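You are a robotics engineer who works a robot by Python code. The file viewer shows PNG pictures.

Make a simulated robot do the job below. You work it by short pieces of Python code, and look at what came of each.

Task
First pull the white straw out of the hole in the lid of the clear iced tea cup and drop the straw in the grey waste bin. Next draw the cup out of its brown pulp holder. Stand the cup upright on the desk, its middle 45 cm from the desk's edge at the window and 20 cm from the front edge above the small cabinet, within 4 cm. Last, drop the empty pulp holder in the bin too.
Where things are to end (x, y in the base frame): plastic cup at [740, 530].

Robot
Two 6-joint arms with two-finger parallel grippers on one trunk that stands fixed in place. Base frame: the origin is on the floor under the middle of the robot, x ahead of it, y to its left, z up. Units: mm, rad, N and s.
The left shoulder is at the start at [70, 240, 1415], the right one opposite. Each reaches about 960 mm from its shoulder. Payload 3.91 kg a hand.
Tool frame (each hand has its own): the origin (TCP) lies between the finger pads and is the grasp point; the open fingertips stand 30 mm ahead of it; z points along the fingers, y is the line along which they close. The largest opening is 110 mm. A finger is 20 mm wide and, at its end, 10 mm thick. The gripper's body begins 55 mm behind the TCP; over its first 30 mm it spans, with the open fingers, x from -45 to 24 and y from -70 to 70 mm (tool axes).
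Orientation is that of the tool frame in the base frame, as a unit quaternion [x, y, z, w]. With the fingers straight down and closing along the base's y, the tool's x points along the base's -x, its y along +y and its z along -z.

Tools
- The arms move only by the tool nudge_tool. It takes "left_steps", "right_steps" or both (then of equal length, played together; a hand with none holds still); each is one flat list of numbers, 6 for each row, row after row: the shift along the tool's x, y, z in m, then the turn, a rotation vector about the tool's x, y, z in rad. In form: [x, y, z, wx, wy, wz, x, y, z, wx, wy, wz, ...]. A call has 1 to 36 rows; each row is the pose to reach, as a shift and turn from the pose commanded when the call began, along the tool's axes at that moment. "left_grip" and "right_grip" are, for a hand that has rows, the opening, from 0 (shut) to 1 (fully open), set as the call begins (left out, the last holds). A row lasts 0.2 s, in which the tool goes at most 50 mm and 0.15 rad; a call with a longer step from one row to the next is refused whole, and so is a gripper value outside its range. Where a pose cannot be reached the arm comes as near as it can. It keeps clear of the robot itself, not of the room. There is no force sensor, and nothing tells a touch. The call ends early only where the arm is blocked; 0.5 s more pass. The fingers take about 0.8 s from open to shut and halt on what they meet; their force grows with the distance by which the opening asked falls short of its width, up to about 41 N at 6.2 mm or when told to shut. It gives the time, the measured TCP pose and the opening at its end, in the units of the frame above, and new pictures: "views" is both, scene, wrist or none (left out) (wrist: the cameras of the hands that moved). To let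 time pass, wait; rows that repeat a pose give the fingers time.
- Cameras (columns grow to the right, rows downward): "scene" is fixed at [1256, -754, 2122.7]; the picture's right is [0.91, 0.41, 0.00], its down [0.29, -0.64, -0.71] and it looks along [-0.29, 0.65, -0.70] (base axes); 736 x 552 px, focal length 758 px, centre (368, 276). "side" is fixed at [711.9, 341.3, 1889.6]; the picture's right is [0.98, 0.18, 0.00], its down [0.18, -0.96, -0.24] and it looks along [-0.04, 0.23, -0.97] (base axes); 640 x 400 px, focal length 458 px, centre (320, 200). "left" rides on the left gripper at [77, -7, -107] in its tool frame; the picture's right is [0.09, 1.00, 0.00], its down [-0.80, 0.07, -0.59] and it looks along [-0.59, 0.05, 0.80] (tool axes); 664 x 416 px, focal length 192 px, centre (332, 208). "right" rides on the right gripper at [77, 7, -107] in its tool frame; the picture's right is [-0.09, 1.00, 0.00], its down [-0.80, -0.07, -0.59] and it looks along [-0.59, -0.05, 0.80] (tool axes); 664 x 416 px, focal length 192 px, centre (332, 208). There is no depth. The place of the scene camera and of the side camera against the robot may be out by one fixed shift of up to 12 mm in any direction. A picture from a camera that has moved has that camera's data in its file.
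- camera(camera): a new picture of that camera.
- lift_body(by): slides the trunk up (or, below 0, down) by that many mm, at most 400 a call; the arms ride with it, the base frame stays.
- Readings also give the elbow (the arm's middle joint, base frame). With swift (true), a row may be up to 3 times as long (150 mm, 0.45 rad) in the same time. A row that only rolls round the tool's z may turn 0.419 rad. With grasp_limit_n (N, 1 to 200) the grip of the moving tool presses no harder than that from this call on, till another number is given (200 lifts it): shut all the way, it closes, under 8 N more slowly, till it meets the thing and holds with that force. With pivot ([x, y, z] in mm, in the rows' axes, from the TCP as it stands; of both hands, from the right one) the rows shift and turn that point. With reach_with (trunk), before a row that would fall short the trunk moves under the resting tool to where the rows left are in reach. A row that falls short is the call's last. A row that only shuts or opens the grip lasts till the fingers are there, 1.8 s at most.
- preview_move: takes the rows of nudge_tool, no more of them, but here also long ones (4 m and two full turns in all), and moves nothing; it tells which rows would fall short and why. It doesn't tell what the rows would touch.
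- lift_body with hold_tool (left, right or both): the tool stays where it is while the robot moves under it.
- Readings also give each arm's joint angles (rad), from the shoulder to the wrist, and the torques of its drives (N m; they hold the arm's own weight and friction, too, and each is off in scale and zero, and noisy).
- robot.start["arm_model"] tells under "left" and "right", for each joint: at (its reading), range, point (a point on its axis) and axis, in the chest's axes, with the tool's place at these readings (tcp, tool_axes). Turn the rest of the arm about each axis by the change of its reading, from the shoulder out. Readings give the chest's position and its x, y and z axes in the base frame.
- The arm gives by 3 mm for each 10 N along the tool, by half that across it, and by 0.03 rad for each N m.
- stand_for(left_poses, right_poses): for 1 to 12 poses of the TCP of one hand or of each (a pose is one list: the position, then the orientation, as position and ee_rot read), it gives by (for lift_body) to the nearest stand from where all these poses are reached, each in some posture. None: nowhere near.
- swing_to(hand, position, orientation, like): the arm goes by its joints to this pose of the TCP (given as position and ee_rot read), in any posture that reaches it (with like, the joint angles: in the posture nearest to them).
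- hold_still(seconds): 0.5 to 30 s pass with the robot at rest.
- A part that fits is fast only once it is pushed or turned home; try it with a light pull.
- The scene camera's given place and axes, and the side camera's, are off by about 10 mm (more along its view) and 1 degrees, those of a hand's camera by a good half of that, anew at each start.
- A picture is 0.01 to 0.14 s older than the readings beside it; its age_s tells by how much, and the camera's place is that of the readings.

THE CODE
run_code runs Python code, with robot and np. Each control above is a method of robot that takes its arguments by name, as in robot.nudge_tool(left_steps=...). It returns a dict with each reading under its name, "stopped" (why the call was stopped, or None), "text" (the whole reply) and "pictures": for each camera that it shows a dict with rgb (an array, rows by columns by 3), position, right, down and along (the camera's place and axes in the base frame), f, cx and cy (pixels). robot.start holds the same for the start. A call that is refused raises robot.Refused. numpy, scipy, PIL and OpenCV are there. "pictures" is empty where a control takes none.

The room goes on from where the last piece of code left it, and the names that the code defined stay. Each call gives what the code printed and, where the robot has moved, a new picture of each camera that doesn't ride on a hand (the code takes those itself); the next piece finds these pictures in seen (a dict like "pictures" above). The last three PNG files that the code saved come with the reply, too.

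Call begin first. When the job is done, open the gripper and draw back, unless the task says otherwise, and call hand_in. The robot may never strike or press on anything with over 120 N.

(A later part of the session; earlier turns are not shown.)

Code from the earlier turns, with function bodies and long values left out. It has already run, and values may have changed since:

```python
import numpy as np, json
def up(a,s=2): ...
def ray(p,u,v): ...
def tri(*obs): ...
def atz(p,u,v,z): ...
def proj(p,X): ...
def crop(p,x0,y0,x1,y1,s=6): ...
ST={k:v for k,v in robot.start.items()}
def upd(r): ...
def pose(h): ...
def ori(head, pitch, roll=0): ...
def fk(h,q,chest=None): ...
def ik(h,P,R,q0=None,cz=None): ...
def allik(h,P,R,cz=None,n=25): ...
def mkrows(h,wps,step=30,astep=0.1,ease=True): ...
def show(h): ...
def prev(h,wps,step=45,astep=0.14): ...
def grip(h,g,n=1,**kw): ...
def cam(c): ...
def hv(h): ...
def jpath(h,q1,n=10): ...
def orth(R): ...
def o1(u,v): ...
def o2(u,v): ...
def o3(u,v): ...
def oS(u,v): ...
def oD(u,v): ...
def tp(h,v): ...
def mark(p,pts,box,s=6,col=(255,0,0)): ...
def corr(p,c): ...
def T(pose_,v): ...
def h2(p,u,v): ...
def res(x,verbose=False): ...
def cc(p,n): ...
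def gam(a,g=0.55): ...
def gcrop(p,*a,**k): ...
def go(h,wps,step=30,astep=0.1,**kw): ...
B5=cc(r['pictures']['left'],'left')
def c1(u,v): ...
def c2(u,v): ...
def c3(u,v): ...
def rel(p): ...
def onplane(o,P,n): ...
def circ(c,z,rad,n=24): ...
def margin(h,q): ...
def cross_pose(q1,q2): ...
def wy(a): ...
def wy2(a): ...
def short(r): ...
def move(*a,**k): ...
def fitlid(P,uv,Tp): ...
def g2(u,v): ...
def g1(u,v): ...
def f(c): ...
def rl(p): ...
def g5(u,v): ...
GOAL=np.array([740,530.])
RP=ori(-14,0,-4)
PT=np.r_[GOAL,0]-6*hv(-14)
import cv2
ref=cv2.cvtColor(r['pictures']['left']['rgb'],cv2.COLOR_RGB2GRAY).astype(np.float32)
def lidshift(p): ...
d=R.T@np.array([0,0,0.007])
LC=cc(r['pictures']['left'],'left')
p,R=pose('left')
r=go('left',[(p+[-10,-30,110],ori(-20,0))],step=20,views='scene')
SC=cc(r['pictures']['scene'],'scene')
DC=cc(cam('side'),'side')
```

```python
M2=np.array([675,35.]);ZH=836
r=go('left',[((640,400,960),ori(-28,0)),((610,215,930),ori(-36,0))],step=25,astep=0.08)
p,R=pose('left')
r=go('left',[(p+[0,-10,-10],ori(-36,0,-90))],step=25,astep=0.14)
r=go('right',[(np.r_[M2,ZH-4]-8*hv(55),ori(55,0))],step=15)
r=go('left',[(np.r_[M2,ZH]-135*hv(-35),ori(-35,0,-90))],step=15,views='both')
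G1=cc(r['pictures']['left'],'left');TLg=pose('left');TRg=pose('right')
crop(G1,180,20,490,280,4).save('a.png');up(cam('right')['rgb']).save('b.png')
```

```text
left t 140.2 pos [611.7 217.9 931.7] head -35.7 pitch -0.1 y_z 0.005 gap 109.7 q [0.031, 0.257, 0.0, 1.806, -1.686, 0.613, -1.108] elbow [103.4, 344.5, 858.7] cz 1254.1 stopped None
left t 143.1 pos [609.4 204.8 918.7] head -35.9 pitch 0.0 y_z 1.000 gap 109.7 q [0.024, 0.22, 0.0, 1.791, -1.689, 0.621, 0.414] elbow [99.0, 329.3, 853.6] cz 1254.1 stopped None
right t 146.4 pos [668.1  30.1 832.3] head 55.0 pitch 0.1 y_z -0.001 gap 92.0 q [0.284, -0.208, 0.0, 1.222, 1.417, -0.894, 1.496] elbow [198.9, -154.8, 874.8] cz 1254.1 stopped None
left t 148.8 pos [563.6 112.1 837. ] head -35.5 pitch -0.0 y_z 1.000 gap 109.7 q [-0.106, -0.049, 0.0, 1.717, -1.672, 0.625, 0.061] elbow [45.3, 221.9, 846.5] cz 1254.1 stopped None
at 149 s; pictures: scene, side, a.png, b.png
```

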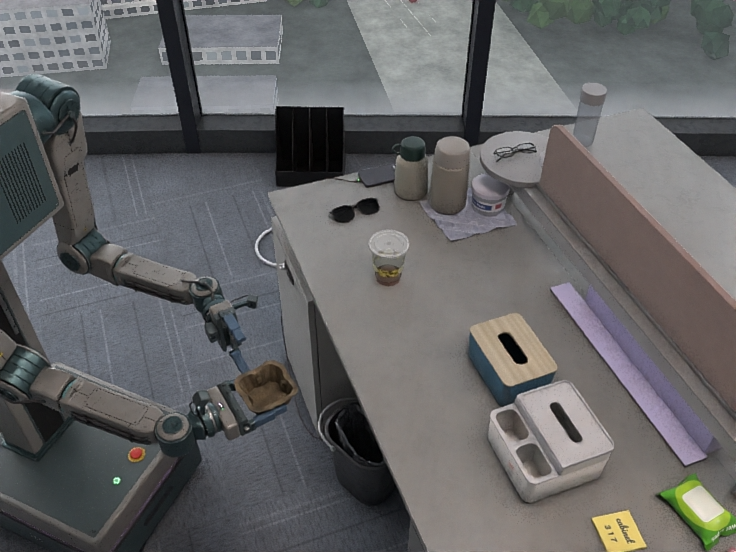

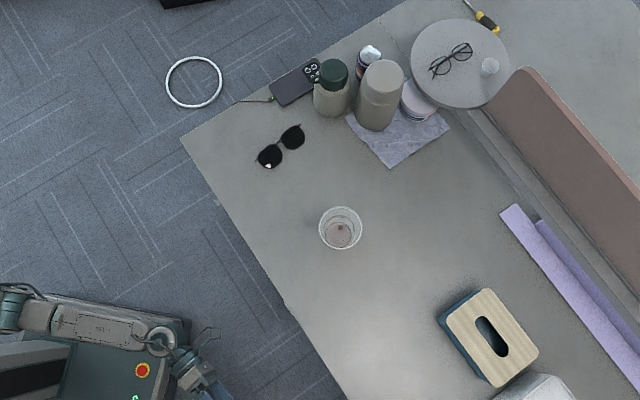

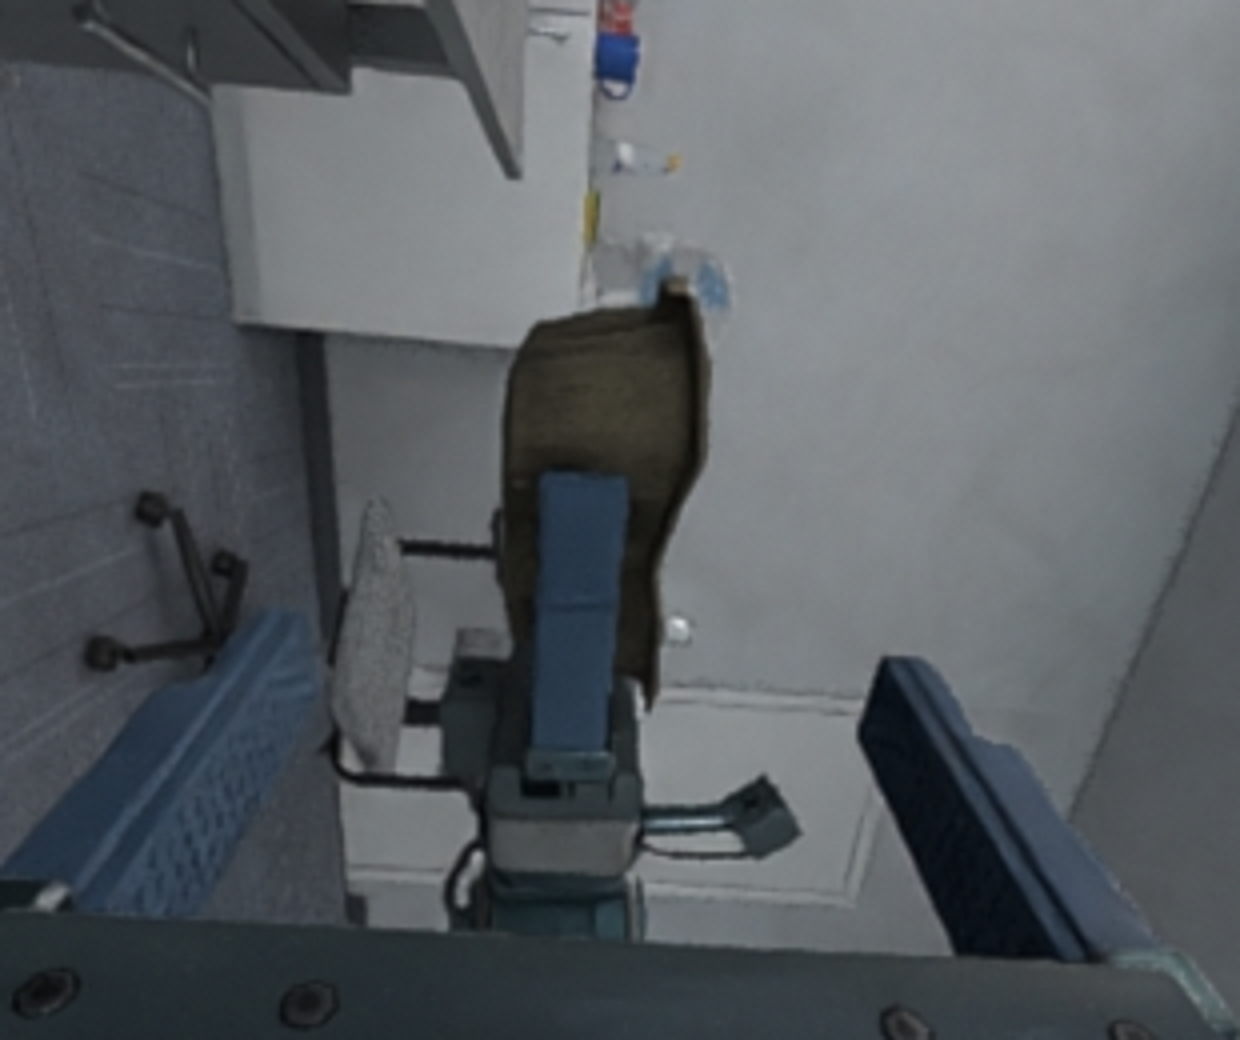

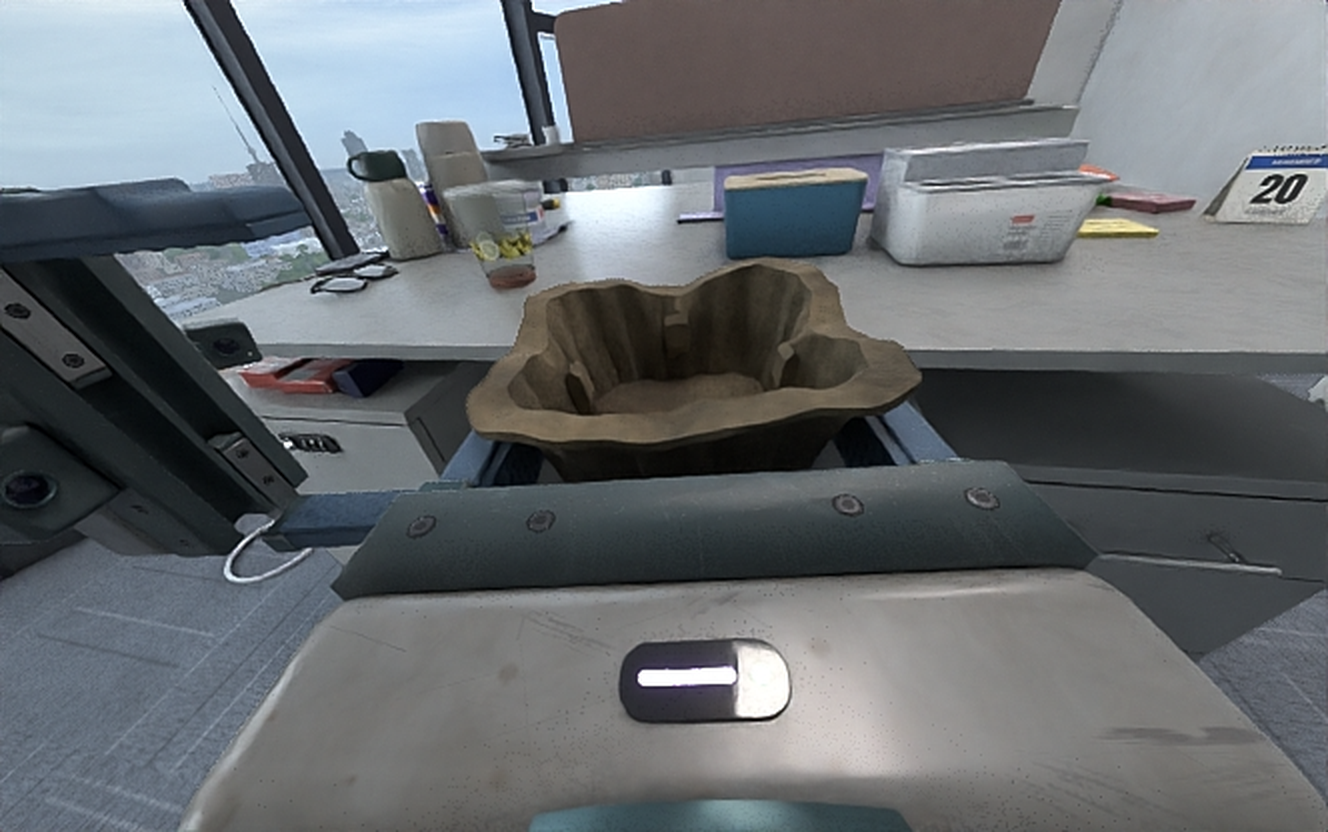

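```python
Hh=hv(-35);Aa=hv(55)
def rl2(p): d=np.array(p)-np.r_[M2,0];return np.array([d@Hh,d@Aa,d[2]]).round(1)
def gg(u,v): return (G1,180+u/4-.5,20+v/4-.5)
for nm,uv,d in [('rim far',(708,380),-48),('rim',(706,460),-50),('rim',(680,520),-50),('rim mid',(660,580),-50),('rim near',(660,660),-50),('base',(505,400),-25),('base',(503,480),-33),('base',(500,570),-33),('base',(510,640),-25),('finger',(540,473),-56),('finger',(628,478),-56)]:
    print(nm,rl2(onplane(gg(*uv),np.r_[M2,0]+d*Hh,Hh)))
print(rl2(TRg[0]),rl2(TLg[0]))
prev('left',[(np.r_[M2,834]-20*Hh,ori(-35,0,-90))],step=12)
```

```text
rim far [-48.   43.8 859.7]
rim [-50.   26.9 861.8]
rim [-50.   12.1 857.7]
rim mid [-50.   -4.2 854.8]
rim near [-50.  -27.9 857.8]
base [-25.   30.4 811.9]
base [-33.   12.6 812.2]
base [-33.  -12.5 811.5]
base [-25.  -39.1 813.7]
finger [-56.   22.5 823.2]
finger [-56.   23.1 843.5]
[ -2.3  -9.4 834.1] [-1.355e+02 -7.000e-01  8.370e+02]
every row is in reach
at 149 s; pictures: scene, side
```

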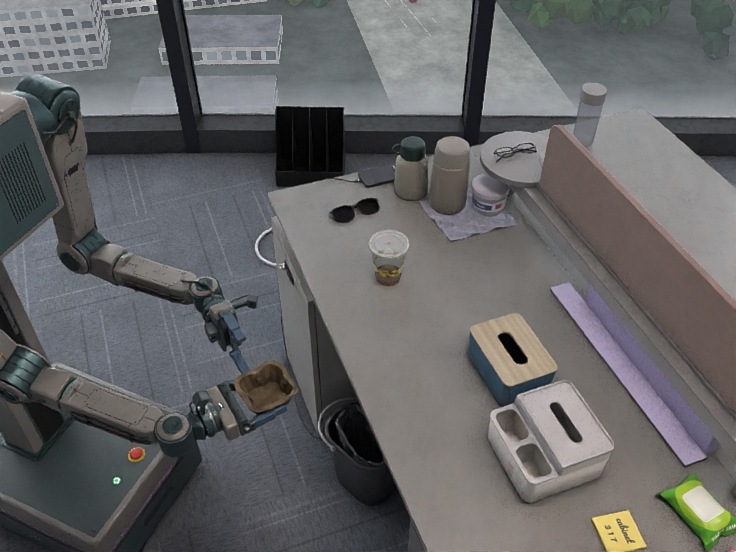

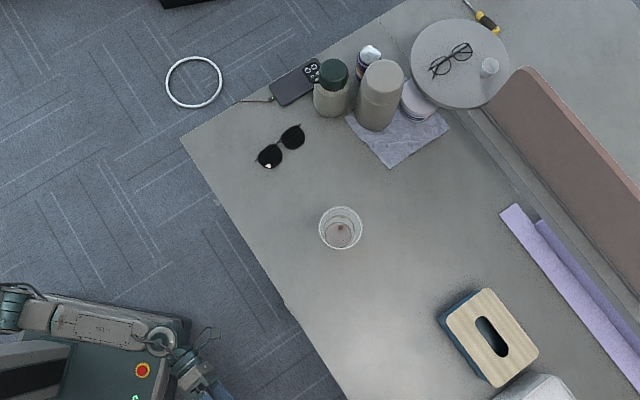

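```python
r=go('left',[(np.r_[M2,834]-25*Hh-2*Aa,ori(-35,0,-90))],step=12,views='both');print(rl2(pose('left')[0]))
crop(r['pictures']['left'],180,20,490,280,4).save('a.png');crop(cam('right'),120,40,520,280,3).save('b.png')
crop(r['pictures']['scene'],180,310,330,460,6).save('c.png')
```

```text
left t 151.3 pos [653.4  47.2 833.4] head -35.0 pitch 0.3 y_z 1.000 gap 109.7 q [0.11, -0.182, 0.0, 1.461, -1.759, 0.59, 0.01] elbow [133.3, 165.6, 855.9] cz 1253.3 stopped None
[-24.7  -2.4 833.4]
at 151 s; pictures: scene, side, a.png, b.png, c.png
```

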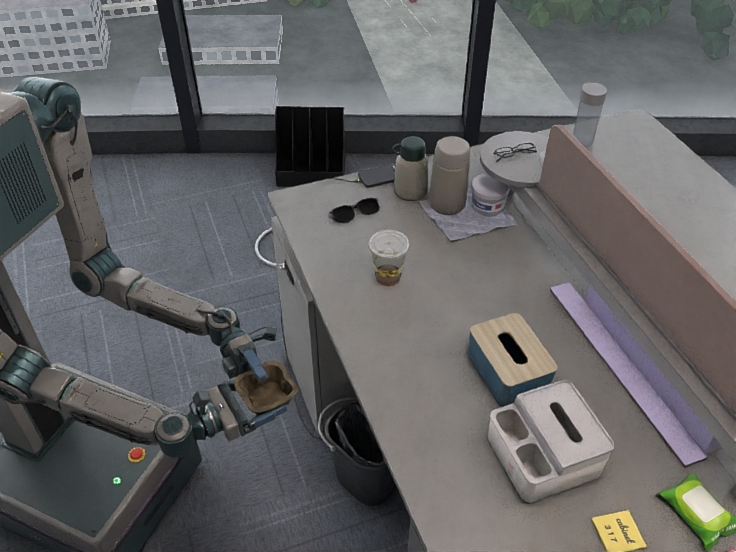

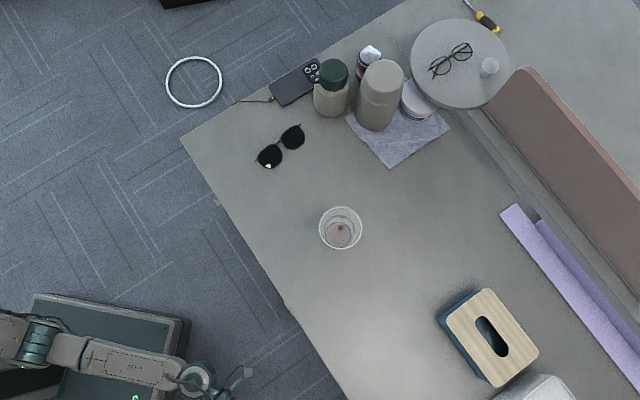

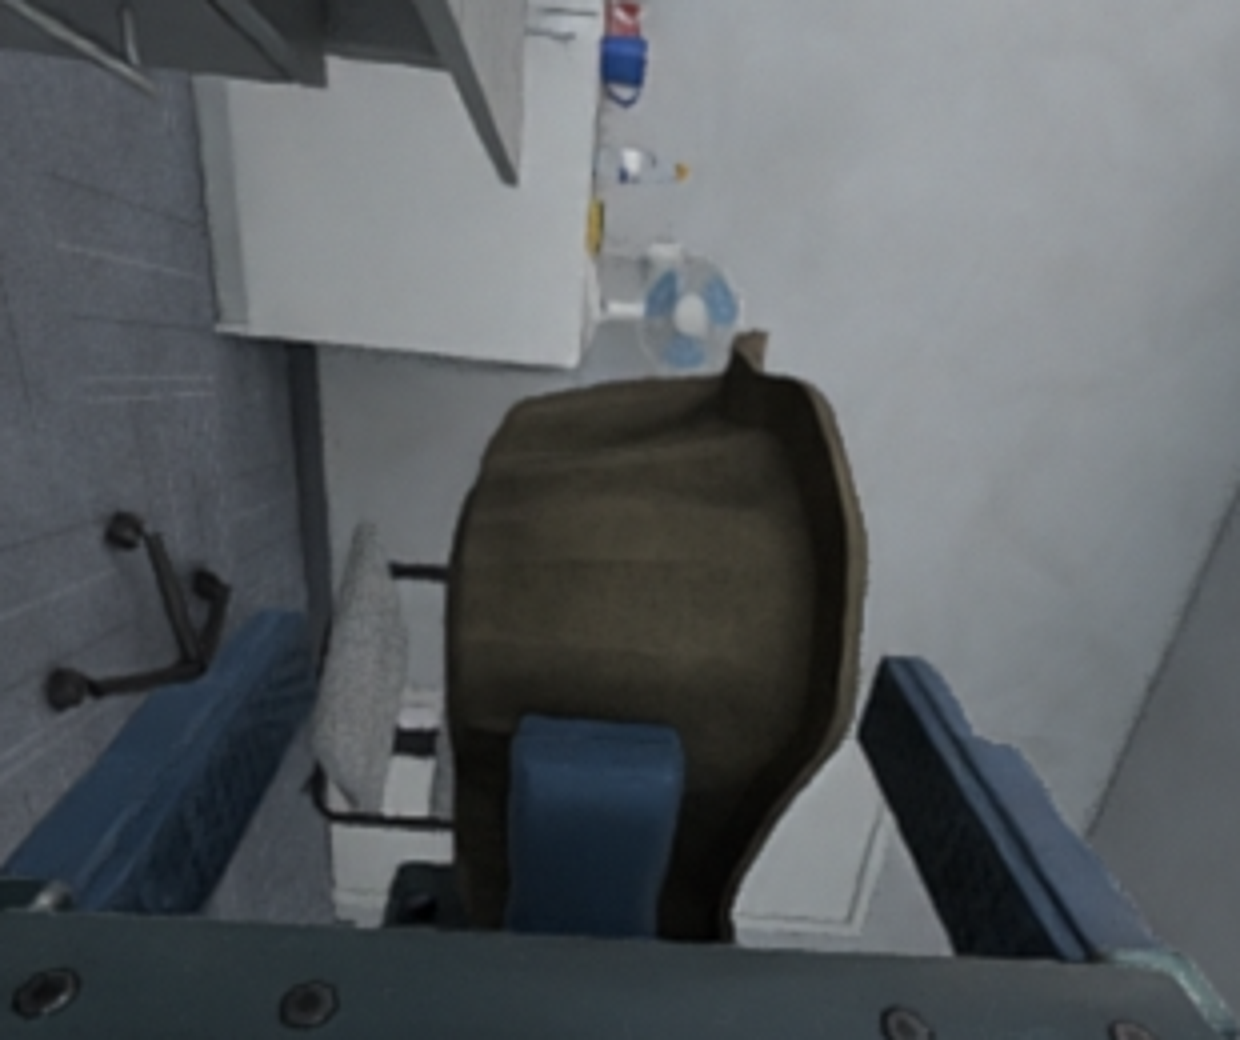

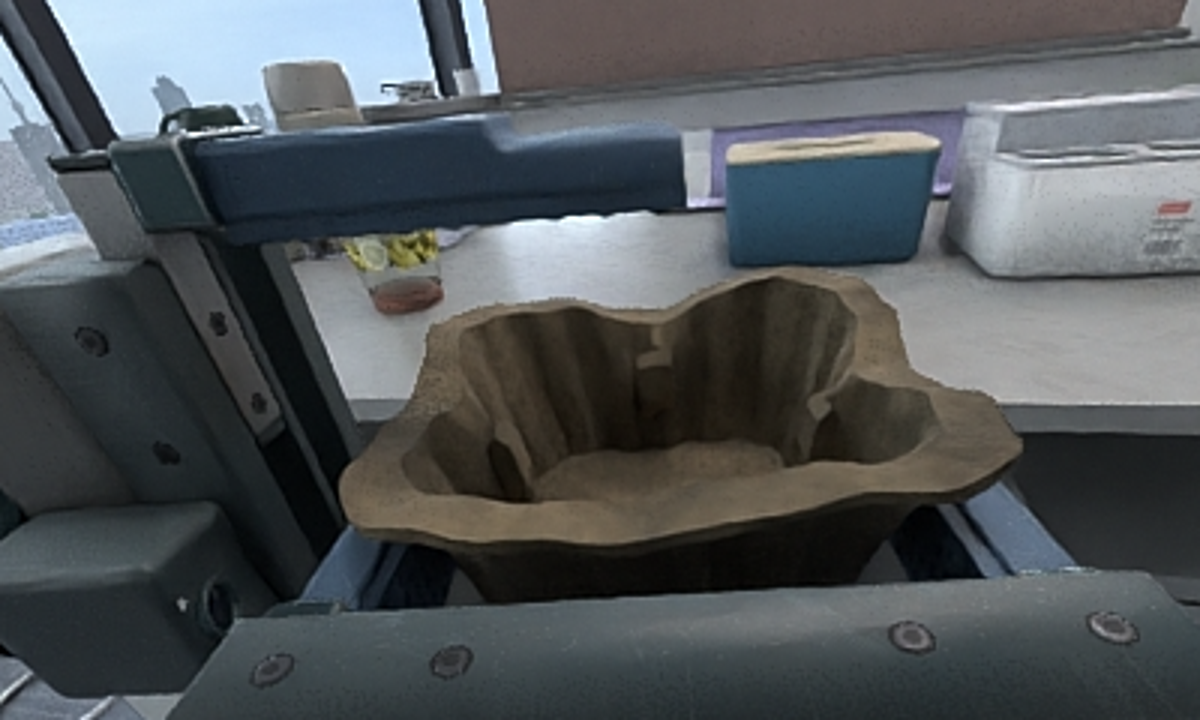

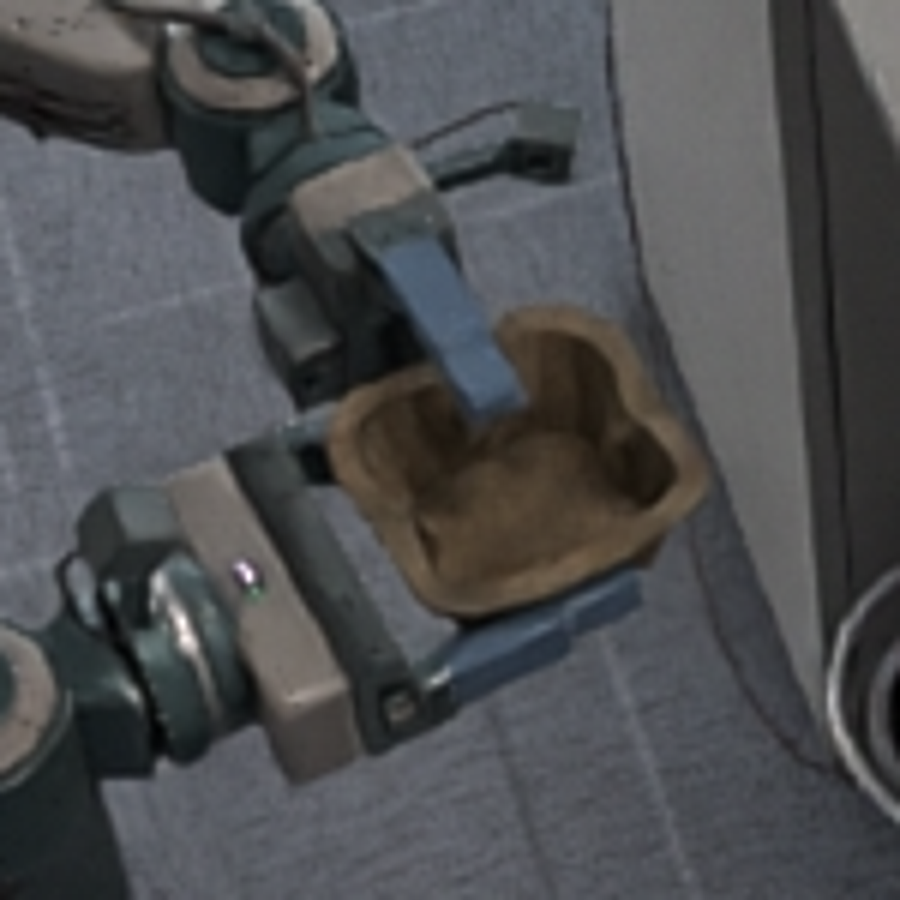

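```python
r=grip('left',0.0,grasp_limit_n=14)
r=upd(robot.hold_still(seconds=0.8));show('left');show('right')
crop(cam('left'),180,20,490,280,4).save('a.png');crop(cam('right'),120,40,520,280,3).save('b.png')
```

```text
left t 156.6 pos [653.8  47.2 833.4] head -35.0 pitch 0.1 y_z 1.000 gap 43.3 q [0.112, -0.182, 0.0, 1.457, -1.756, 0.588, 0.009] elbow [133.7, 168.1, 854.7] cz 1253.3 stopped None
left t 157.4 pos [653.8  47.1 833.3] head -35.0 pitch 0.1 y_z 1.000 gap 43.3 q [0.112, -0.182, 0.0, 1.457, -1.756, 0.588, 0.01] elbow [133.7, 168.1, 854.7] cz 1253.3 stopped None
right t 157.4 pos [667.8  28.3 834.4] head 55.2 pitch 0.0 y_z -0.002 gap 91.7 q [0.283, -0.206, 0.0, 1.227, 1.417, -0.895, 1.501] elbow [201.8, -155.8, 875.0] cz 1253.3 stopped None
at 157 s; pictures: scene, side, a.png, b.png
```

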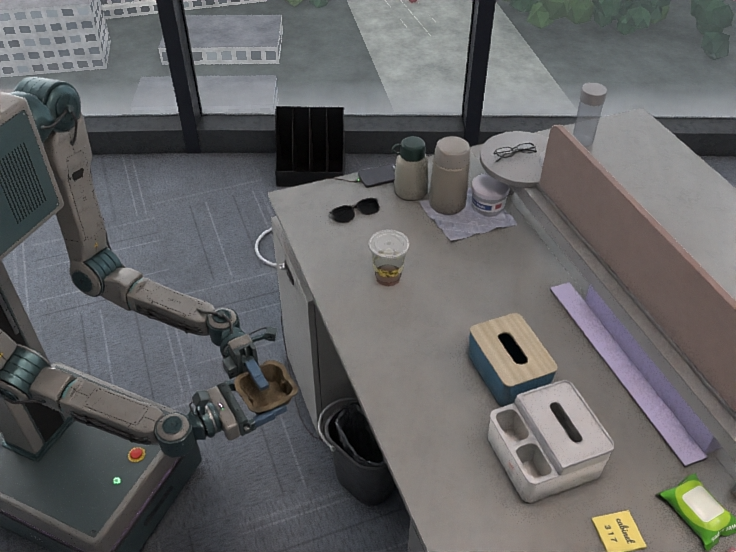

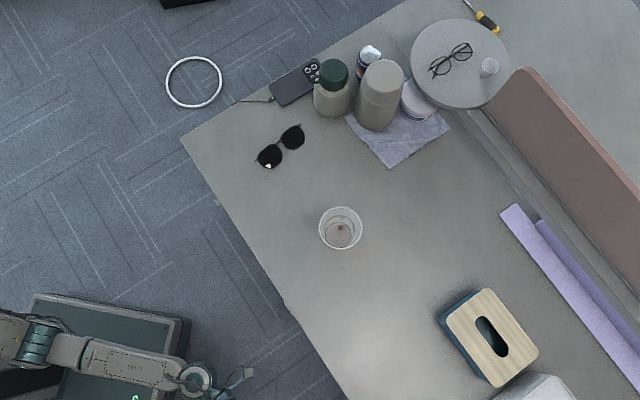

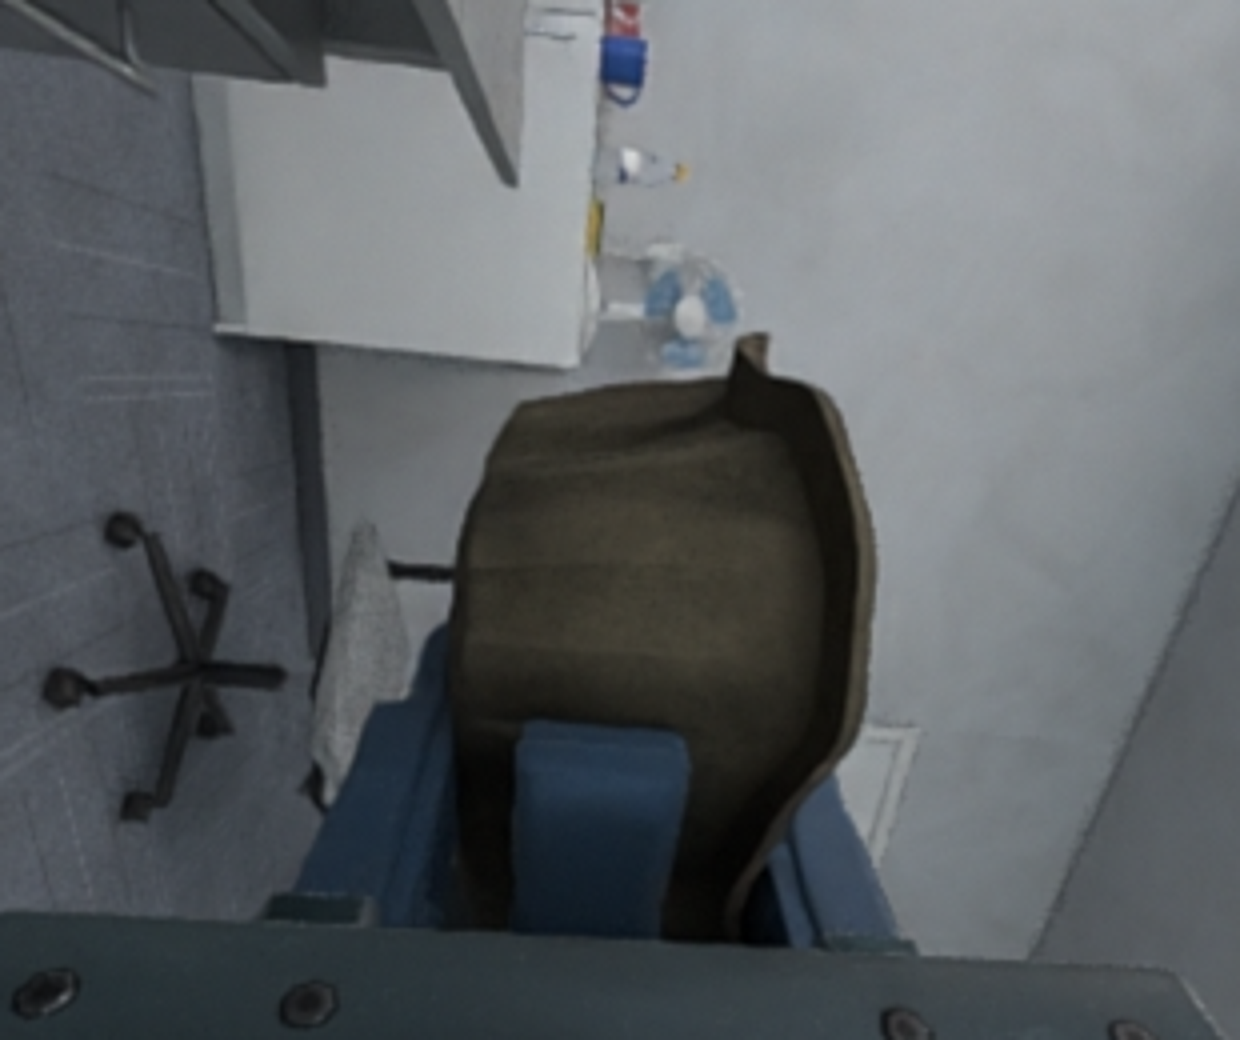

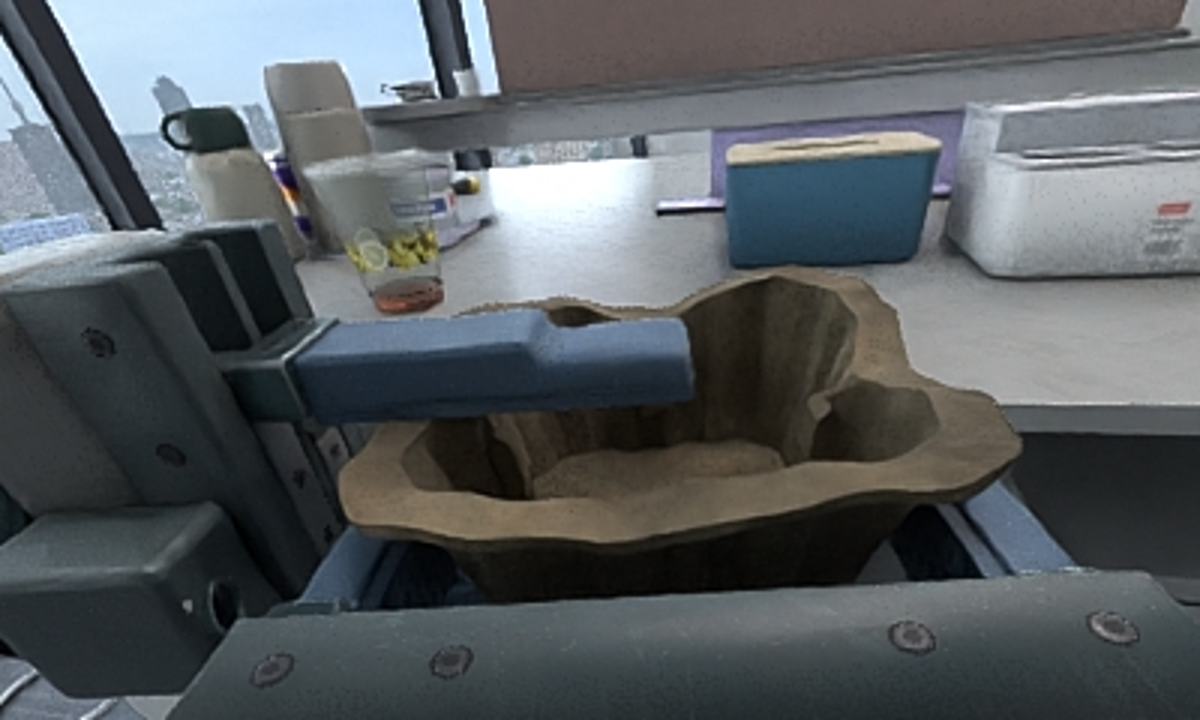

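```python
r=grip('right',0.92,n=3)
r=upd(robot.hold_still(seconds=1.5));show('left');show('right')
crop(cam('left'),180,20,490,280,4).save('a.png');crop(cam('right'),120,40,520,280,3).save('b.png')
```

```text
right t 158.6 pos [667.9  28.8 833.8] head 55.1 pitch 0.1 y_z -0.001 gap 100.9 q [0.283, -0.206, 0.0, 1.225, 1.415, -0.894, 1.499] elbow [201.8, -155.8, 875.0] cz 1253.3 stopped None
left t 160.1 pos [653.3  46.  833.8] head -35.0 pitch 0.1 y_z 1.000 gap 42.9 q [0.112, -0.182, 0.0, 1.457, -1.756, 0.588, 0.01] elbow [133.7, 168.1, 854.7] cz 1253.3 stopped None
right t 160.1 pos [667.9  28.9 833.9] head 55.3 pitch 0.1 y_z -0.001 gap 100.9 q [0.283, -0.206, 0.0, 1.225, 1.415, -0.894, 1.499] elbow [201.8, -155.8, 875.0] cz 1253.3 stopped None
at 160 s; pictures: scene, side, a.png, b.png
```

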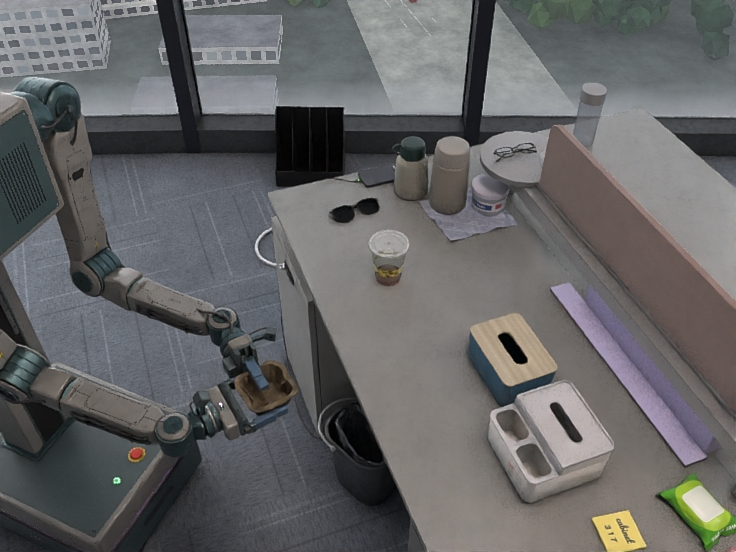

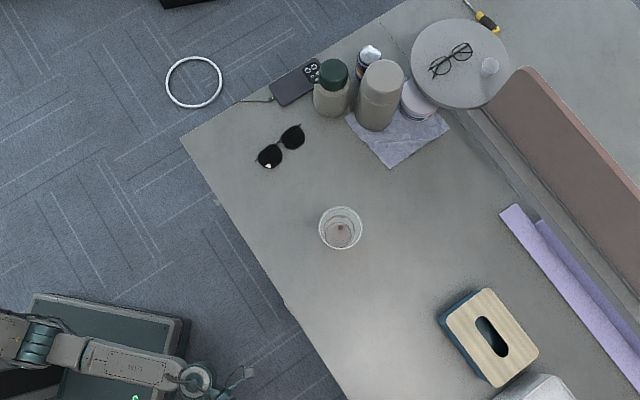

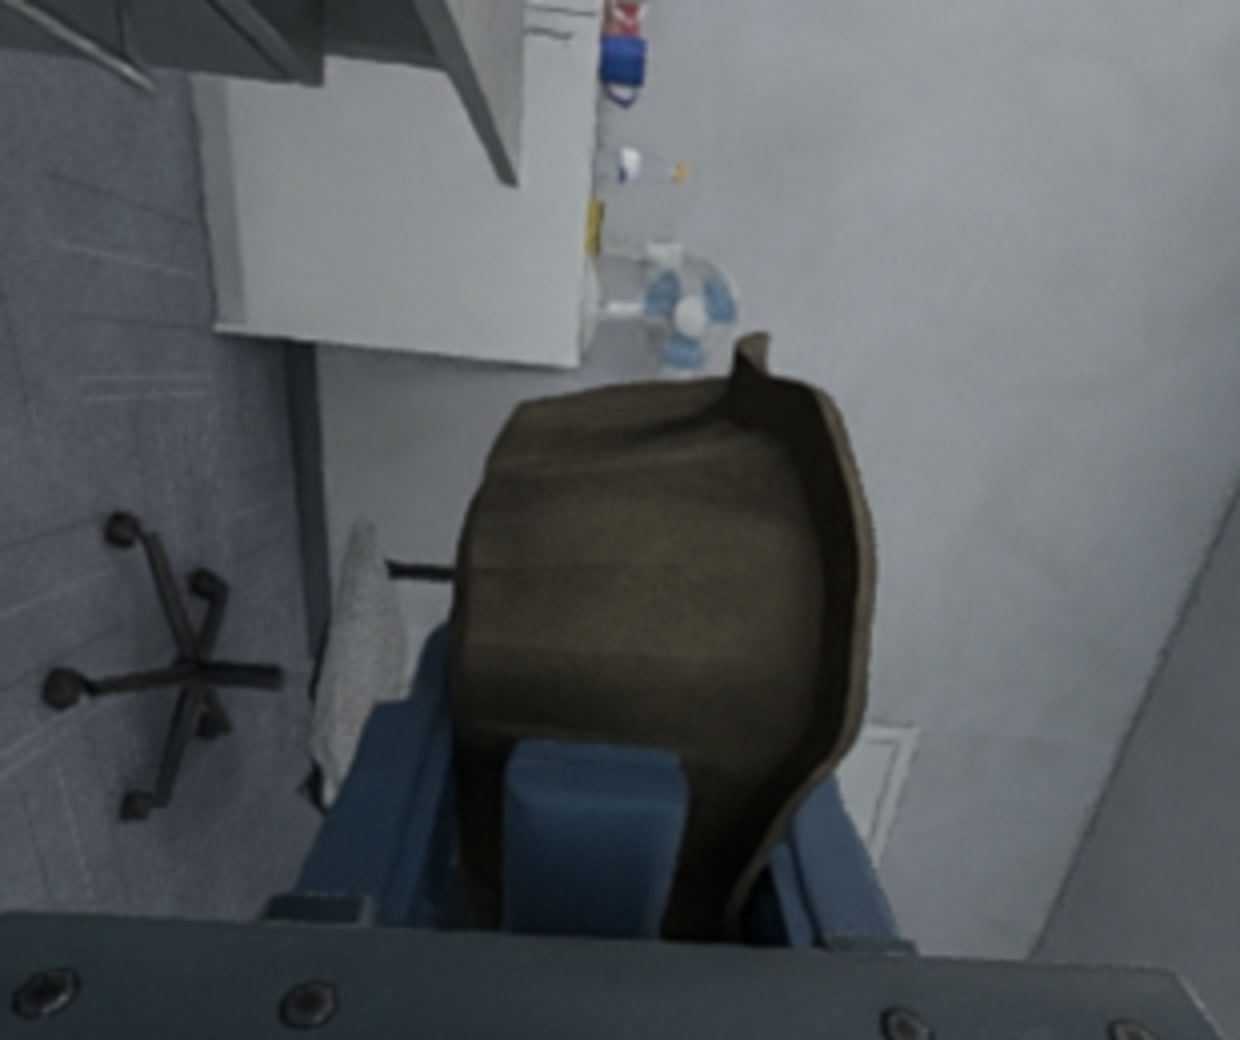

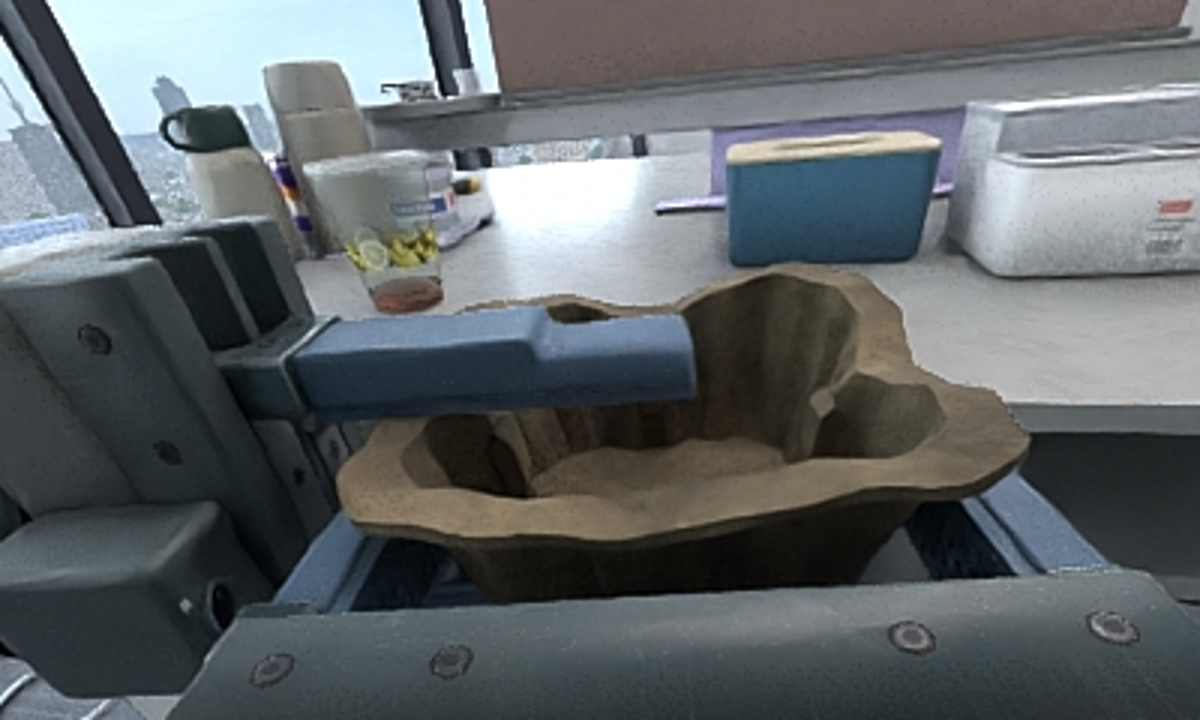

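```python
p,R=pose('right')
r=go('right',[(p+[0,0,-3],R),(p+[0,0,-3]-120*Aa,R)],step=10)
a=crop(cam('left'),180,20,490,280,3);a.save('a.png')
r=go('right',[((640,-170,900),ori(60,0)),((730,-130,1020),ori(75,15))],step=30,right_grip=1.0)
def down(hx,tilt=0):
    # fingers down, tool x (camera side) toward heading hx
    return ori(hx,90+tilt)
q=np.array([0.2,0,0,1.5,0,-1.7,0.3])
for P,R,cz in [((560,240,780),down(165),1253),((560,240,780),down(165,10),1253),((560,240,380),down(165),853),((650,300,380),down(160),853),((738,378,375),down(157),853),((738,378,375),down(157),800),((738,378,280),down(157),760)]:
    q,e,pts=ik('left',np.array(P,float),R,q,cz);print(P,cz,q.round(2),round(e,1),pts[3].round(),pts[5].round())
print([atz(B5,200+u/4-.5,100+v/4-.5,258)[:2].round().tolist() for u,v in [(350,400),(420,370),(480,330),(530,315),(600,320),(680,385),(665,440),(620,500),(540,555),(470,585),(380,600),(300,590)]])
```

```text
right t 163.6 pos [600.8 -70.4 830. ] head 55.2 pitch 0.2 y_z -0.003 gap 100.9 q [0.103, -0.03, 0.0, 1.477, 1.532, -0.96, 1.583] elbow [131.0, -225.9, 848.5] cz 1254.5 stopped None
right t 166.8 pos [ 728.7 -129.4 1022.2] head 74.7 pitch 15.0 y_z 0.002 gap 109.9 q [0.672, 0.126, 0.0, 1.306, 1.344, -1.471, 2.023] elbow [339.1, -290.0, 948.0] cz 1254.2 stopped None
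(560, 240, 780) 1253 [ 0.31  0.01  0.    1.6   0.01 -1.91 -0.26] 0.0 [214. 240. 870.] [560. 240. 970.]
(560, 240, 780) 1253 [ 0.23  0.03  0.    1.69  0.08 -1.76 -0.25] 0.0 [184. 250. 860.] [528. 249. 967.]
(560, 240, 380) 853 [ 0.31  0.01  0.    1.6   0.01 -1.91 -0.26] 0.0 [214. 240. 470.] [560. 240. 570.]
(650, 300, 380) 853 [ 0.53  0.12  0.    1.25  0.1  -1.78 -0.39] 0.0 [294. 285. 514.] [650. 300. 570.]
(738, 378, 375) 853 [ 0.85  0.2   0.    0.66  0.13 -1.52 -0.56] 0.0 [385. 319. 604.] [738. 378. 565.]
(738, 378, 375) 800 [ 0.84  0.21  0.    0.82  0.14 -1.67 -0.55] 0.0 [382. 323. 549.] [738. 378. 565.]
(738, 378, 280) 760 [ 0.85  0.2   0.    0.65  0.13 -1.51 -0.56] 0.0 [385. 319. 511.] [738. 378. 470.]
[[739.0, 440.0], [769.0, 419.0], [804.0, 404.0], [824.0, 386.0], [840.0, 353.0], [825.0, 302.0], [794.0, 297.0], [755.0, 304.0], [714.0, 325.0], [688.0, 347.0], [664.0, 378.0], [652.0, 410.0]]
at 167 s; pictures: scene, side, a.png
```

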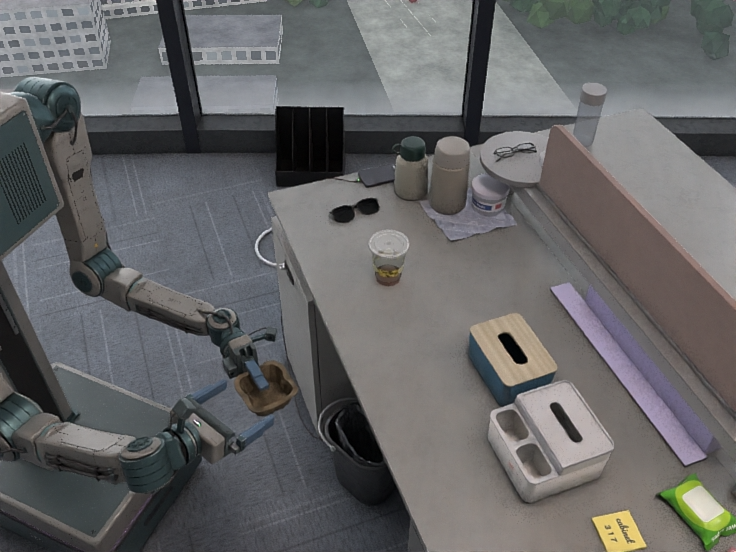

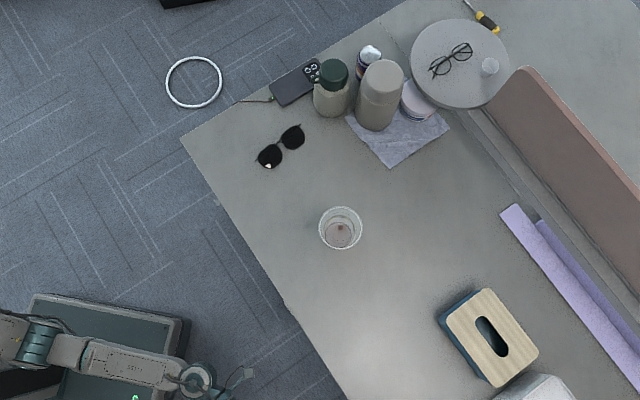

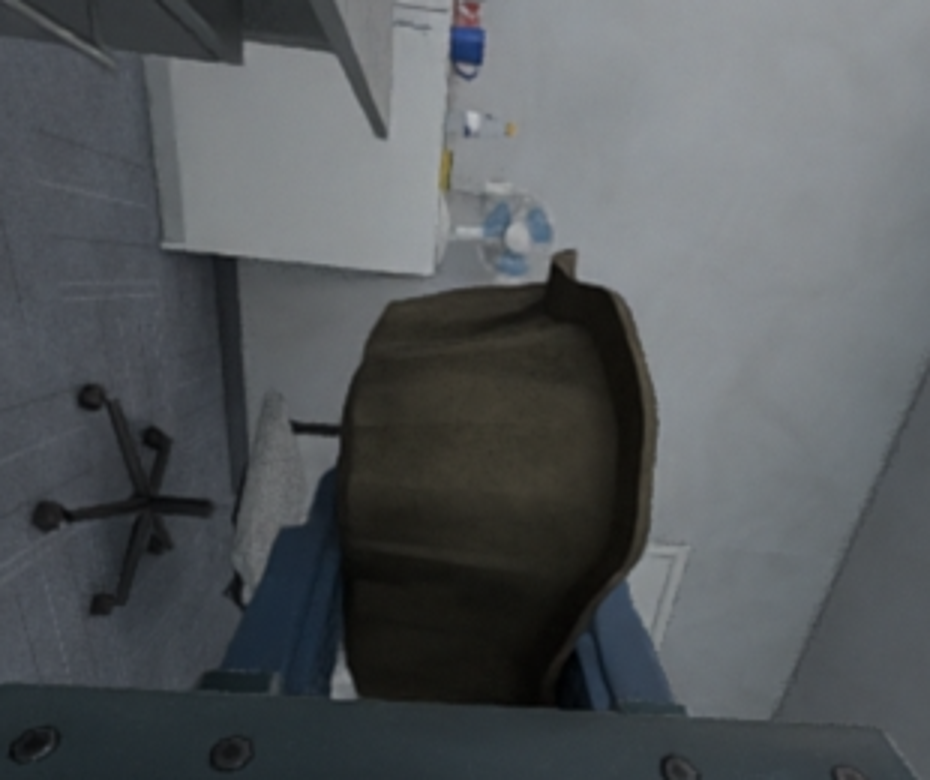

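```python
def seg(qa,qb,n): return [qa+(qb-qa)*s for s in np.linspace(0,1,n+1)[1:]]
def deskclear(q,cz=None):
    ch=np.array(ST['chest position'],float)
    if cz: ch[2]=cz
    p,R,pts=fk('left',q,ch)
    P=[p+R@np.array(v) for v in [(a,b,c) for a in(-58,58) for b in(-30,35) for c in(-35,82)]+[(a,b,-70) for a in(-45,24) for b in(-75,75)]+[(100,0,-107)]]
    out=[]
    for X in P:
        dn=702-X@[0.707,0.707,0];dz=max(X[2]-750,715-X[2],0);out.append(np.hypot(max(dn,0),dz))
    return p.round(),round(min(out))
q0=np.array(ST['left_joint angles'])
qA=np.array([0.05,-0.06,0,1.65,0,0.45,0]);qB=qA.copy();qB[5]=0;qC=np.array([0.23,0.0,0,1.69,0.03,-1.76,-0.25])
for q in seg(q0,qA,5)+seg(qA,qB,3)+seg(qB,qC,8): print(deskclear(q),end=' ')
def qwps(h,qs):
    q=np.array(ST[h+'_joint angles']);pm,Rm,_=fk(h,q);p0,R0m=pose(h);dR=R0m@Rm.T
    return [(fk(h,x)[0]+p0-pm,orth(dR@fk(h,x)[1])) for x in qs]
print();prev('left',qwps('left',seg(q0,qA,16)))
```

```text
(array([649.,  68., 880.]), 150) (array([645., 101., 918.]), 145) (array([640., 139., 947.]), 145) (array([634., 180., 967.]), 149) (array([629., 219., 978.]), 158) (array([642., 217., 953.]), 154) (array([652., 216., 926.]), 134) (array([658., 214., 898.]), 99) (array([667., 215., 873.]), 59) (array([670., 216., 848.]), 22) (array([665., 218., 824.]), 17) (array([653., 220., 804.]), 34) (array([636., 222., 789.]), 21) (array([613., 225., 779.]), 26) (array([587., 228., 775.]), 49) (array([558., 232., 777.]), 77) 
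every row is in reach
at 167 s; pictures: scene, side
```

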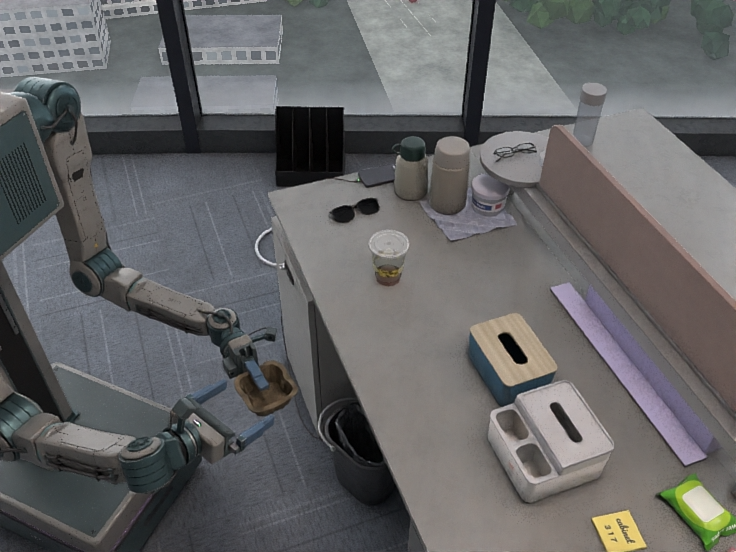

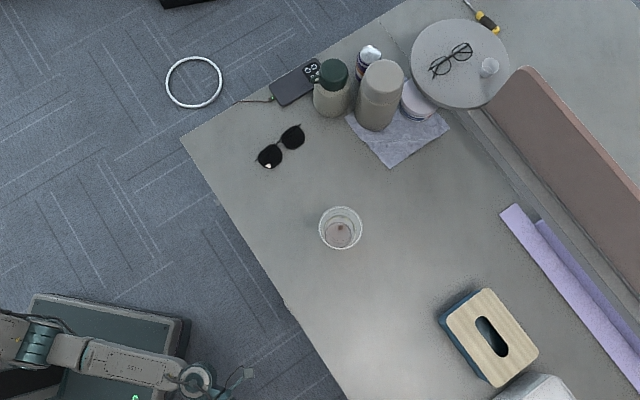

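```python
r=upd(robot.lift_body(by=100));show('left')
q0=np.array(ST['left_joint angles'])
qA=np.array([-0.05,-0.03,0,1.78,0,0.45,0]);qB=qA.copy();qB[5]=0;qD=qA.copy();qD[5]=-1.3;qC=np.array([0.2,-0.02,0,1.70,0.03,-1.76,-0.25])
print([deskclear(q)[1] for q in seg(q0,qA,5)+seg(qA,qB,3)+seg(qB,qD,6)+seg(qD,qC,4)])
r=go('left',qwps('left',seg(q0,qA,22)),step=35,astep=0.12)
q0=np.array(ST['left_joint angles']);qB=q0.copy();qB[5]=0
r=go('left',qwps('left',seg(q0,qB,6)),step=35,astep=0.12,views='wrist')
crop(r['pictures']['left'],180,20,490,280,3).save('a.png')
```

```text
left t 168.7 pos [654.1  45.7 933.8] head -35.1 pitch 0.2 y_z 1.000 gap 42.9 q [0.11, -0.183, 0.0, 1.463, -1.761, 0.59, 0.016] elbow [134.7, 167.5, 956.4] cz 1353.6 stopped None
[225, 223, 226, 234, 248, 237, 230, 217, 159, 110, 85, 100, 85, 102, 99, 99, 101, 106]
left t 173.5 pos [ 586.2  232.2 1088. ] head 1.4 pitch -35.2 y_z -0.029 gap 42.9 q [-0.051, -0.03, 0.0, 1.778, 0.003, 0.459, -0.005] elbow [68.6, 229.0, 942.2] cz 1352.2 stopped None
left t 175.2 pos [ 617.4  230.4 1009.2] head 0.4 pitch -8.8 y_z -0.027 gap 42.9 q [-0.052, -0.031, 0.0, 1.787, -0.038, -0.01, 0.035] elbow [70.7, 227.1, 941.9] cz 1352.2 stopped None
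at 175 s; pictures: scene, side, a.png
```

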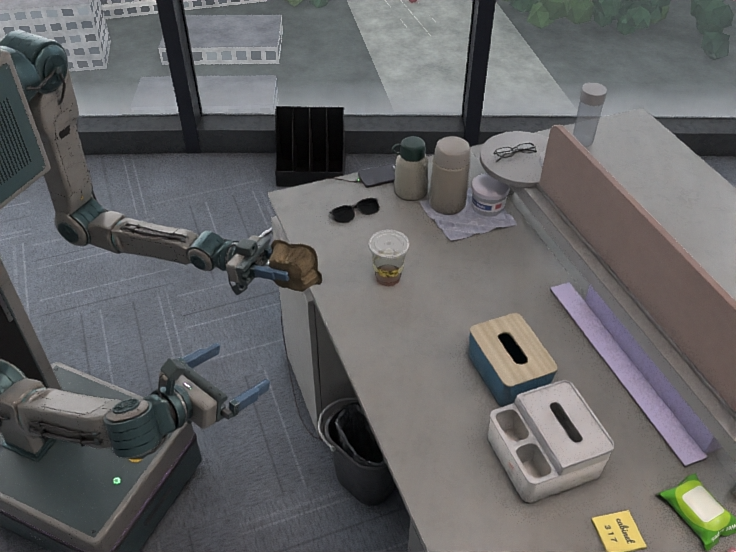

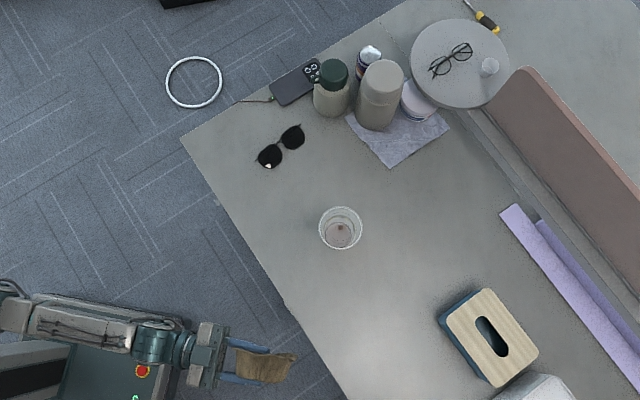

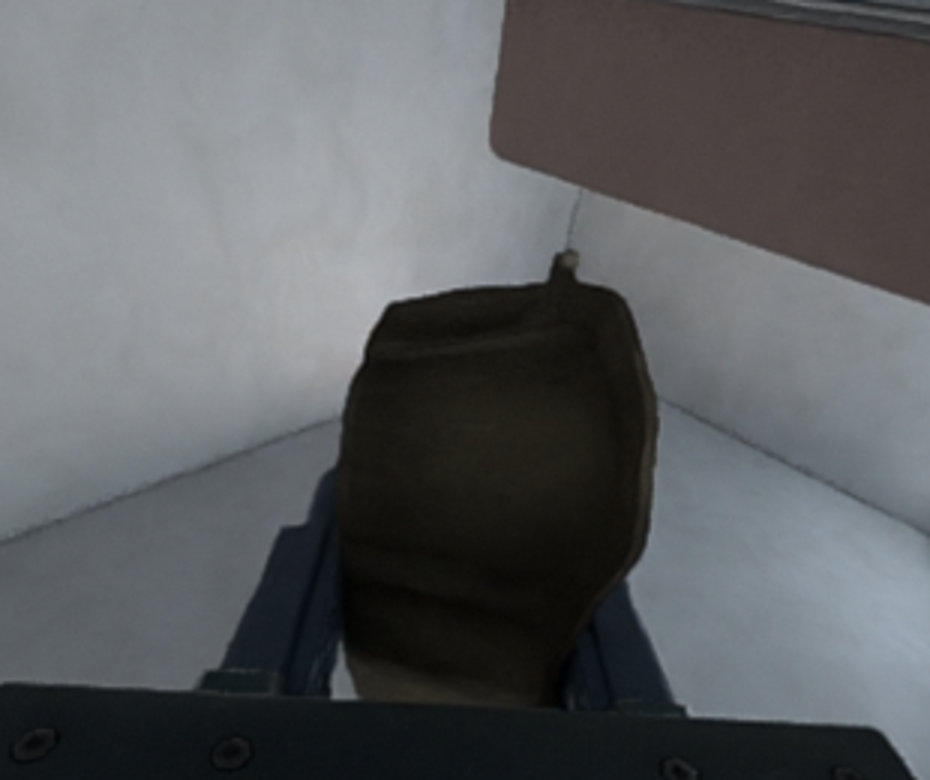

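```python
q0=np.array(ST['left_joint angles']);qD=q0.copy();qD[5]=-1.3
r=go('left',qwps('left',seg(q0,qD,15)+seg(qD,qC,7)),step=35,astep=0.12,views='wrist')
print(deskclear(np.array(ST['left_joint angles'])),[deskclear(np.array(ST['left_joint angles']),cz)[1] for cz in range(1350,800,-40)])
p,R=pose('right');print('right n.p',[round(float((p+R@np.array([0,b,30]))@[.707,.707,0])) for b in(-70,70)])
up(r['pictures']['left']['rgb']).save('a.png')
```

```text
left t 180.2 pos [548.4 220.5 858.6] head -19.8 pitch 81.5 y_z -0.013 gap 42.9 q [0.199, -0.024, 0.0, 1.691, 0.026, -1.747, -0.248] elbow [169.8, 228.6, 956.7] cz 1352.2 stopped None
(array([546., 218., 861.]), 104) [104, 97, 97, 102, 83, 79, 82, 100, 128, 161, 197, 234, 272, 311]
right n.p [415, 484]
at 180 s; pictures: scene, side, a.png
```

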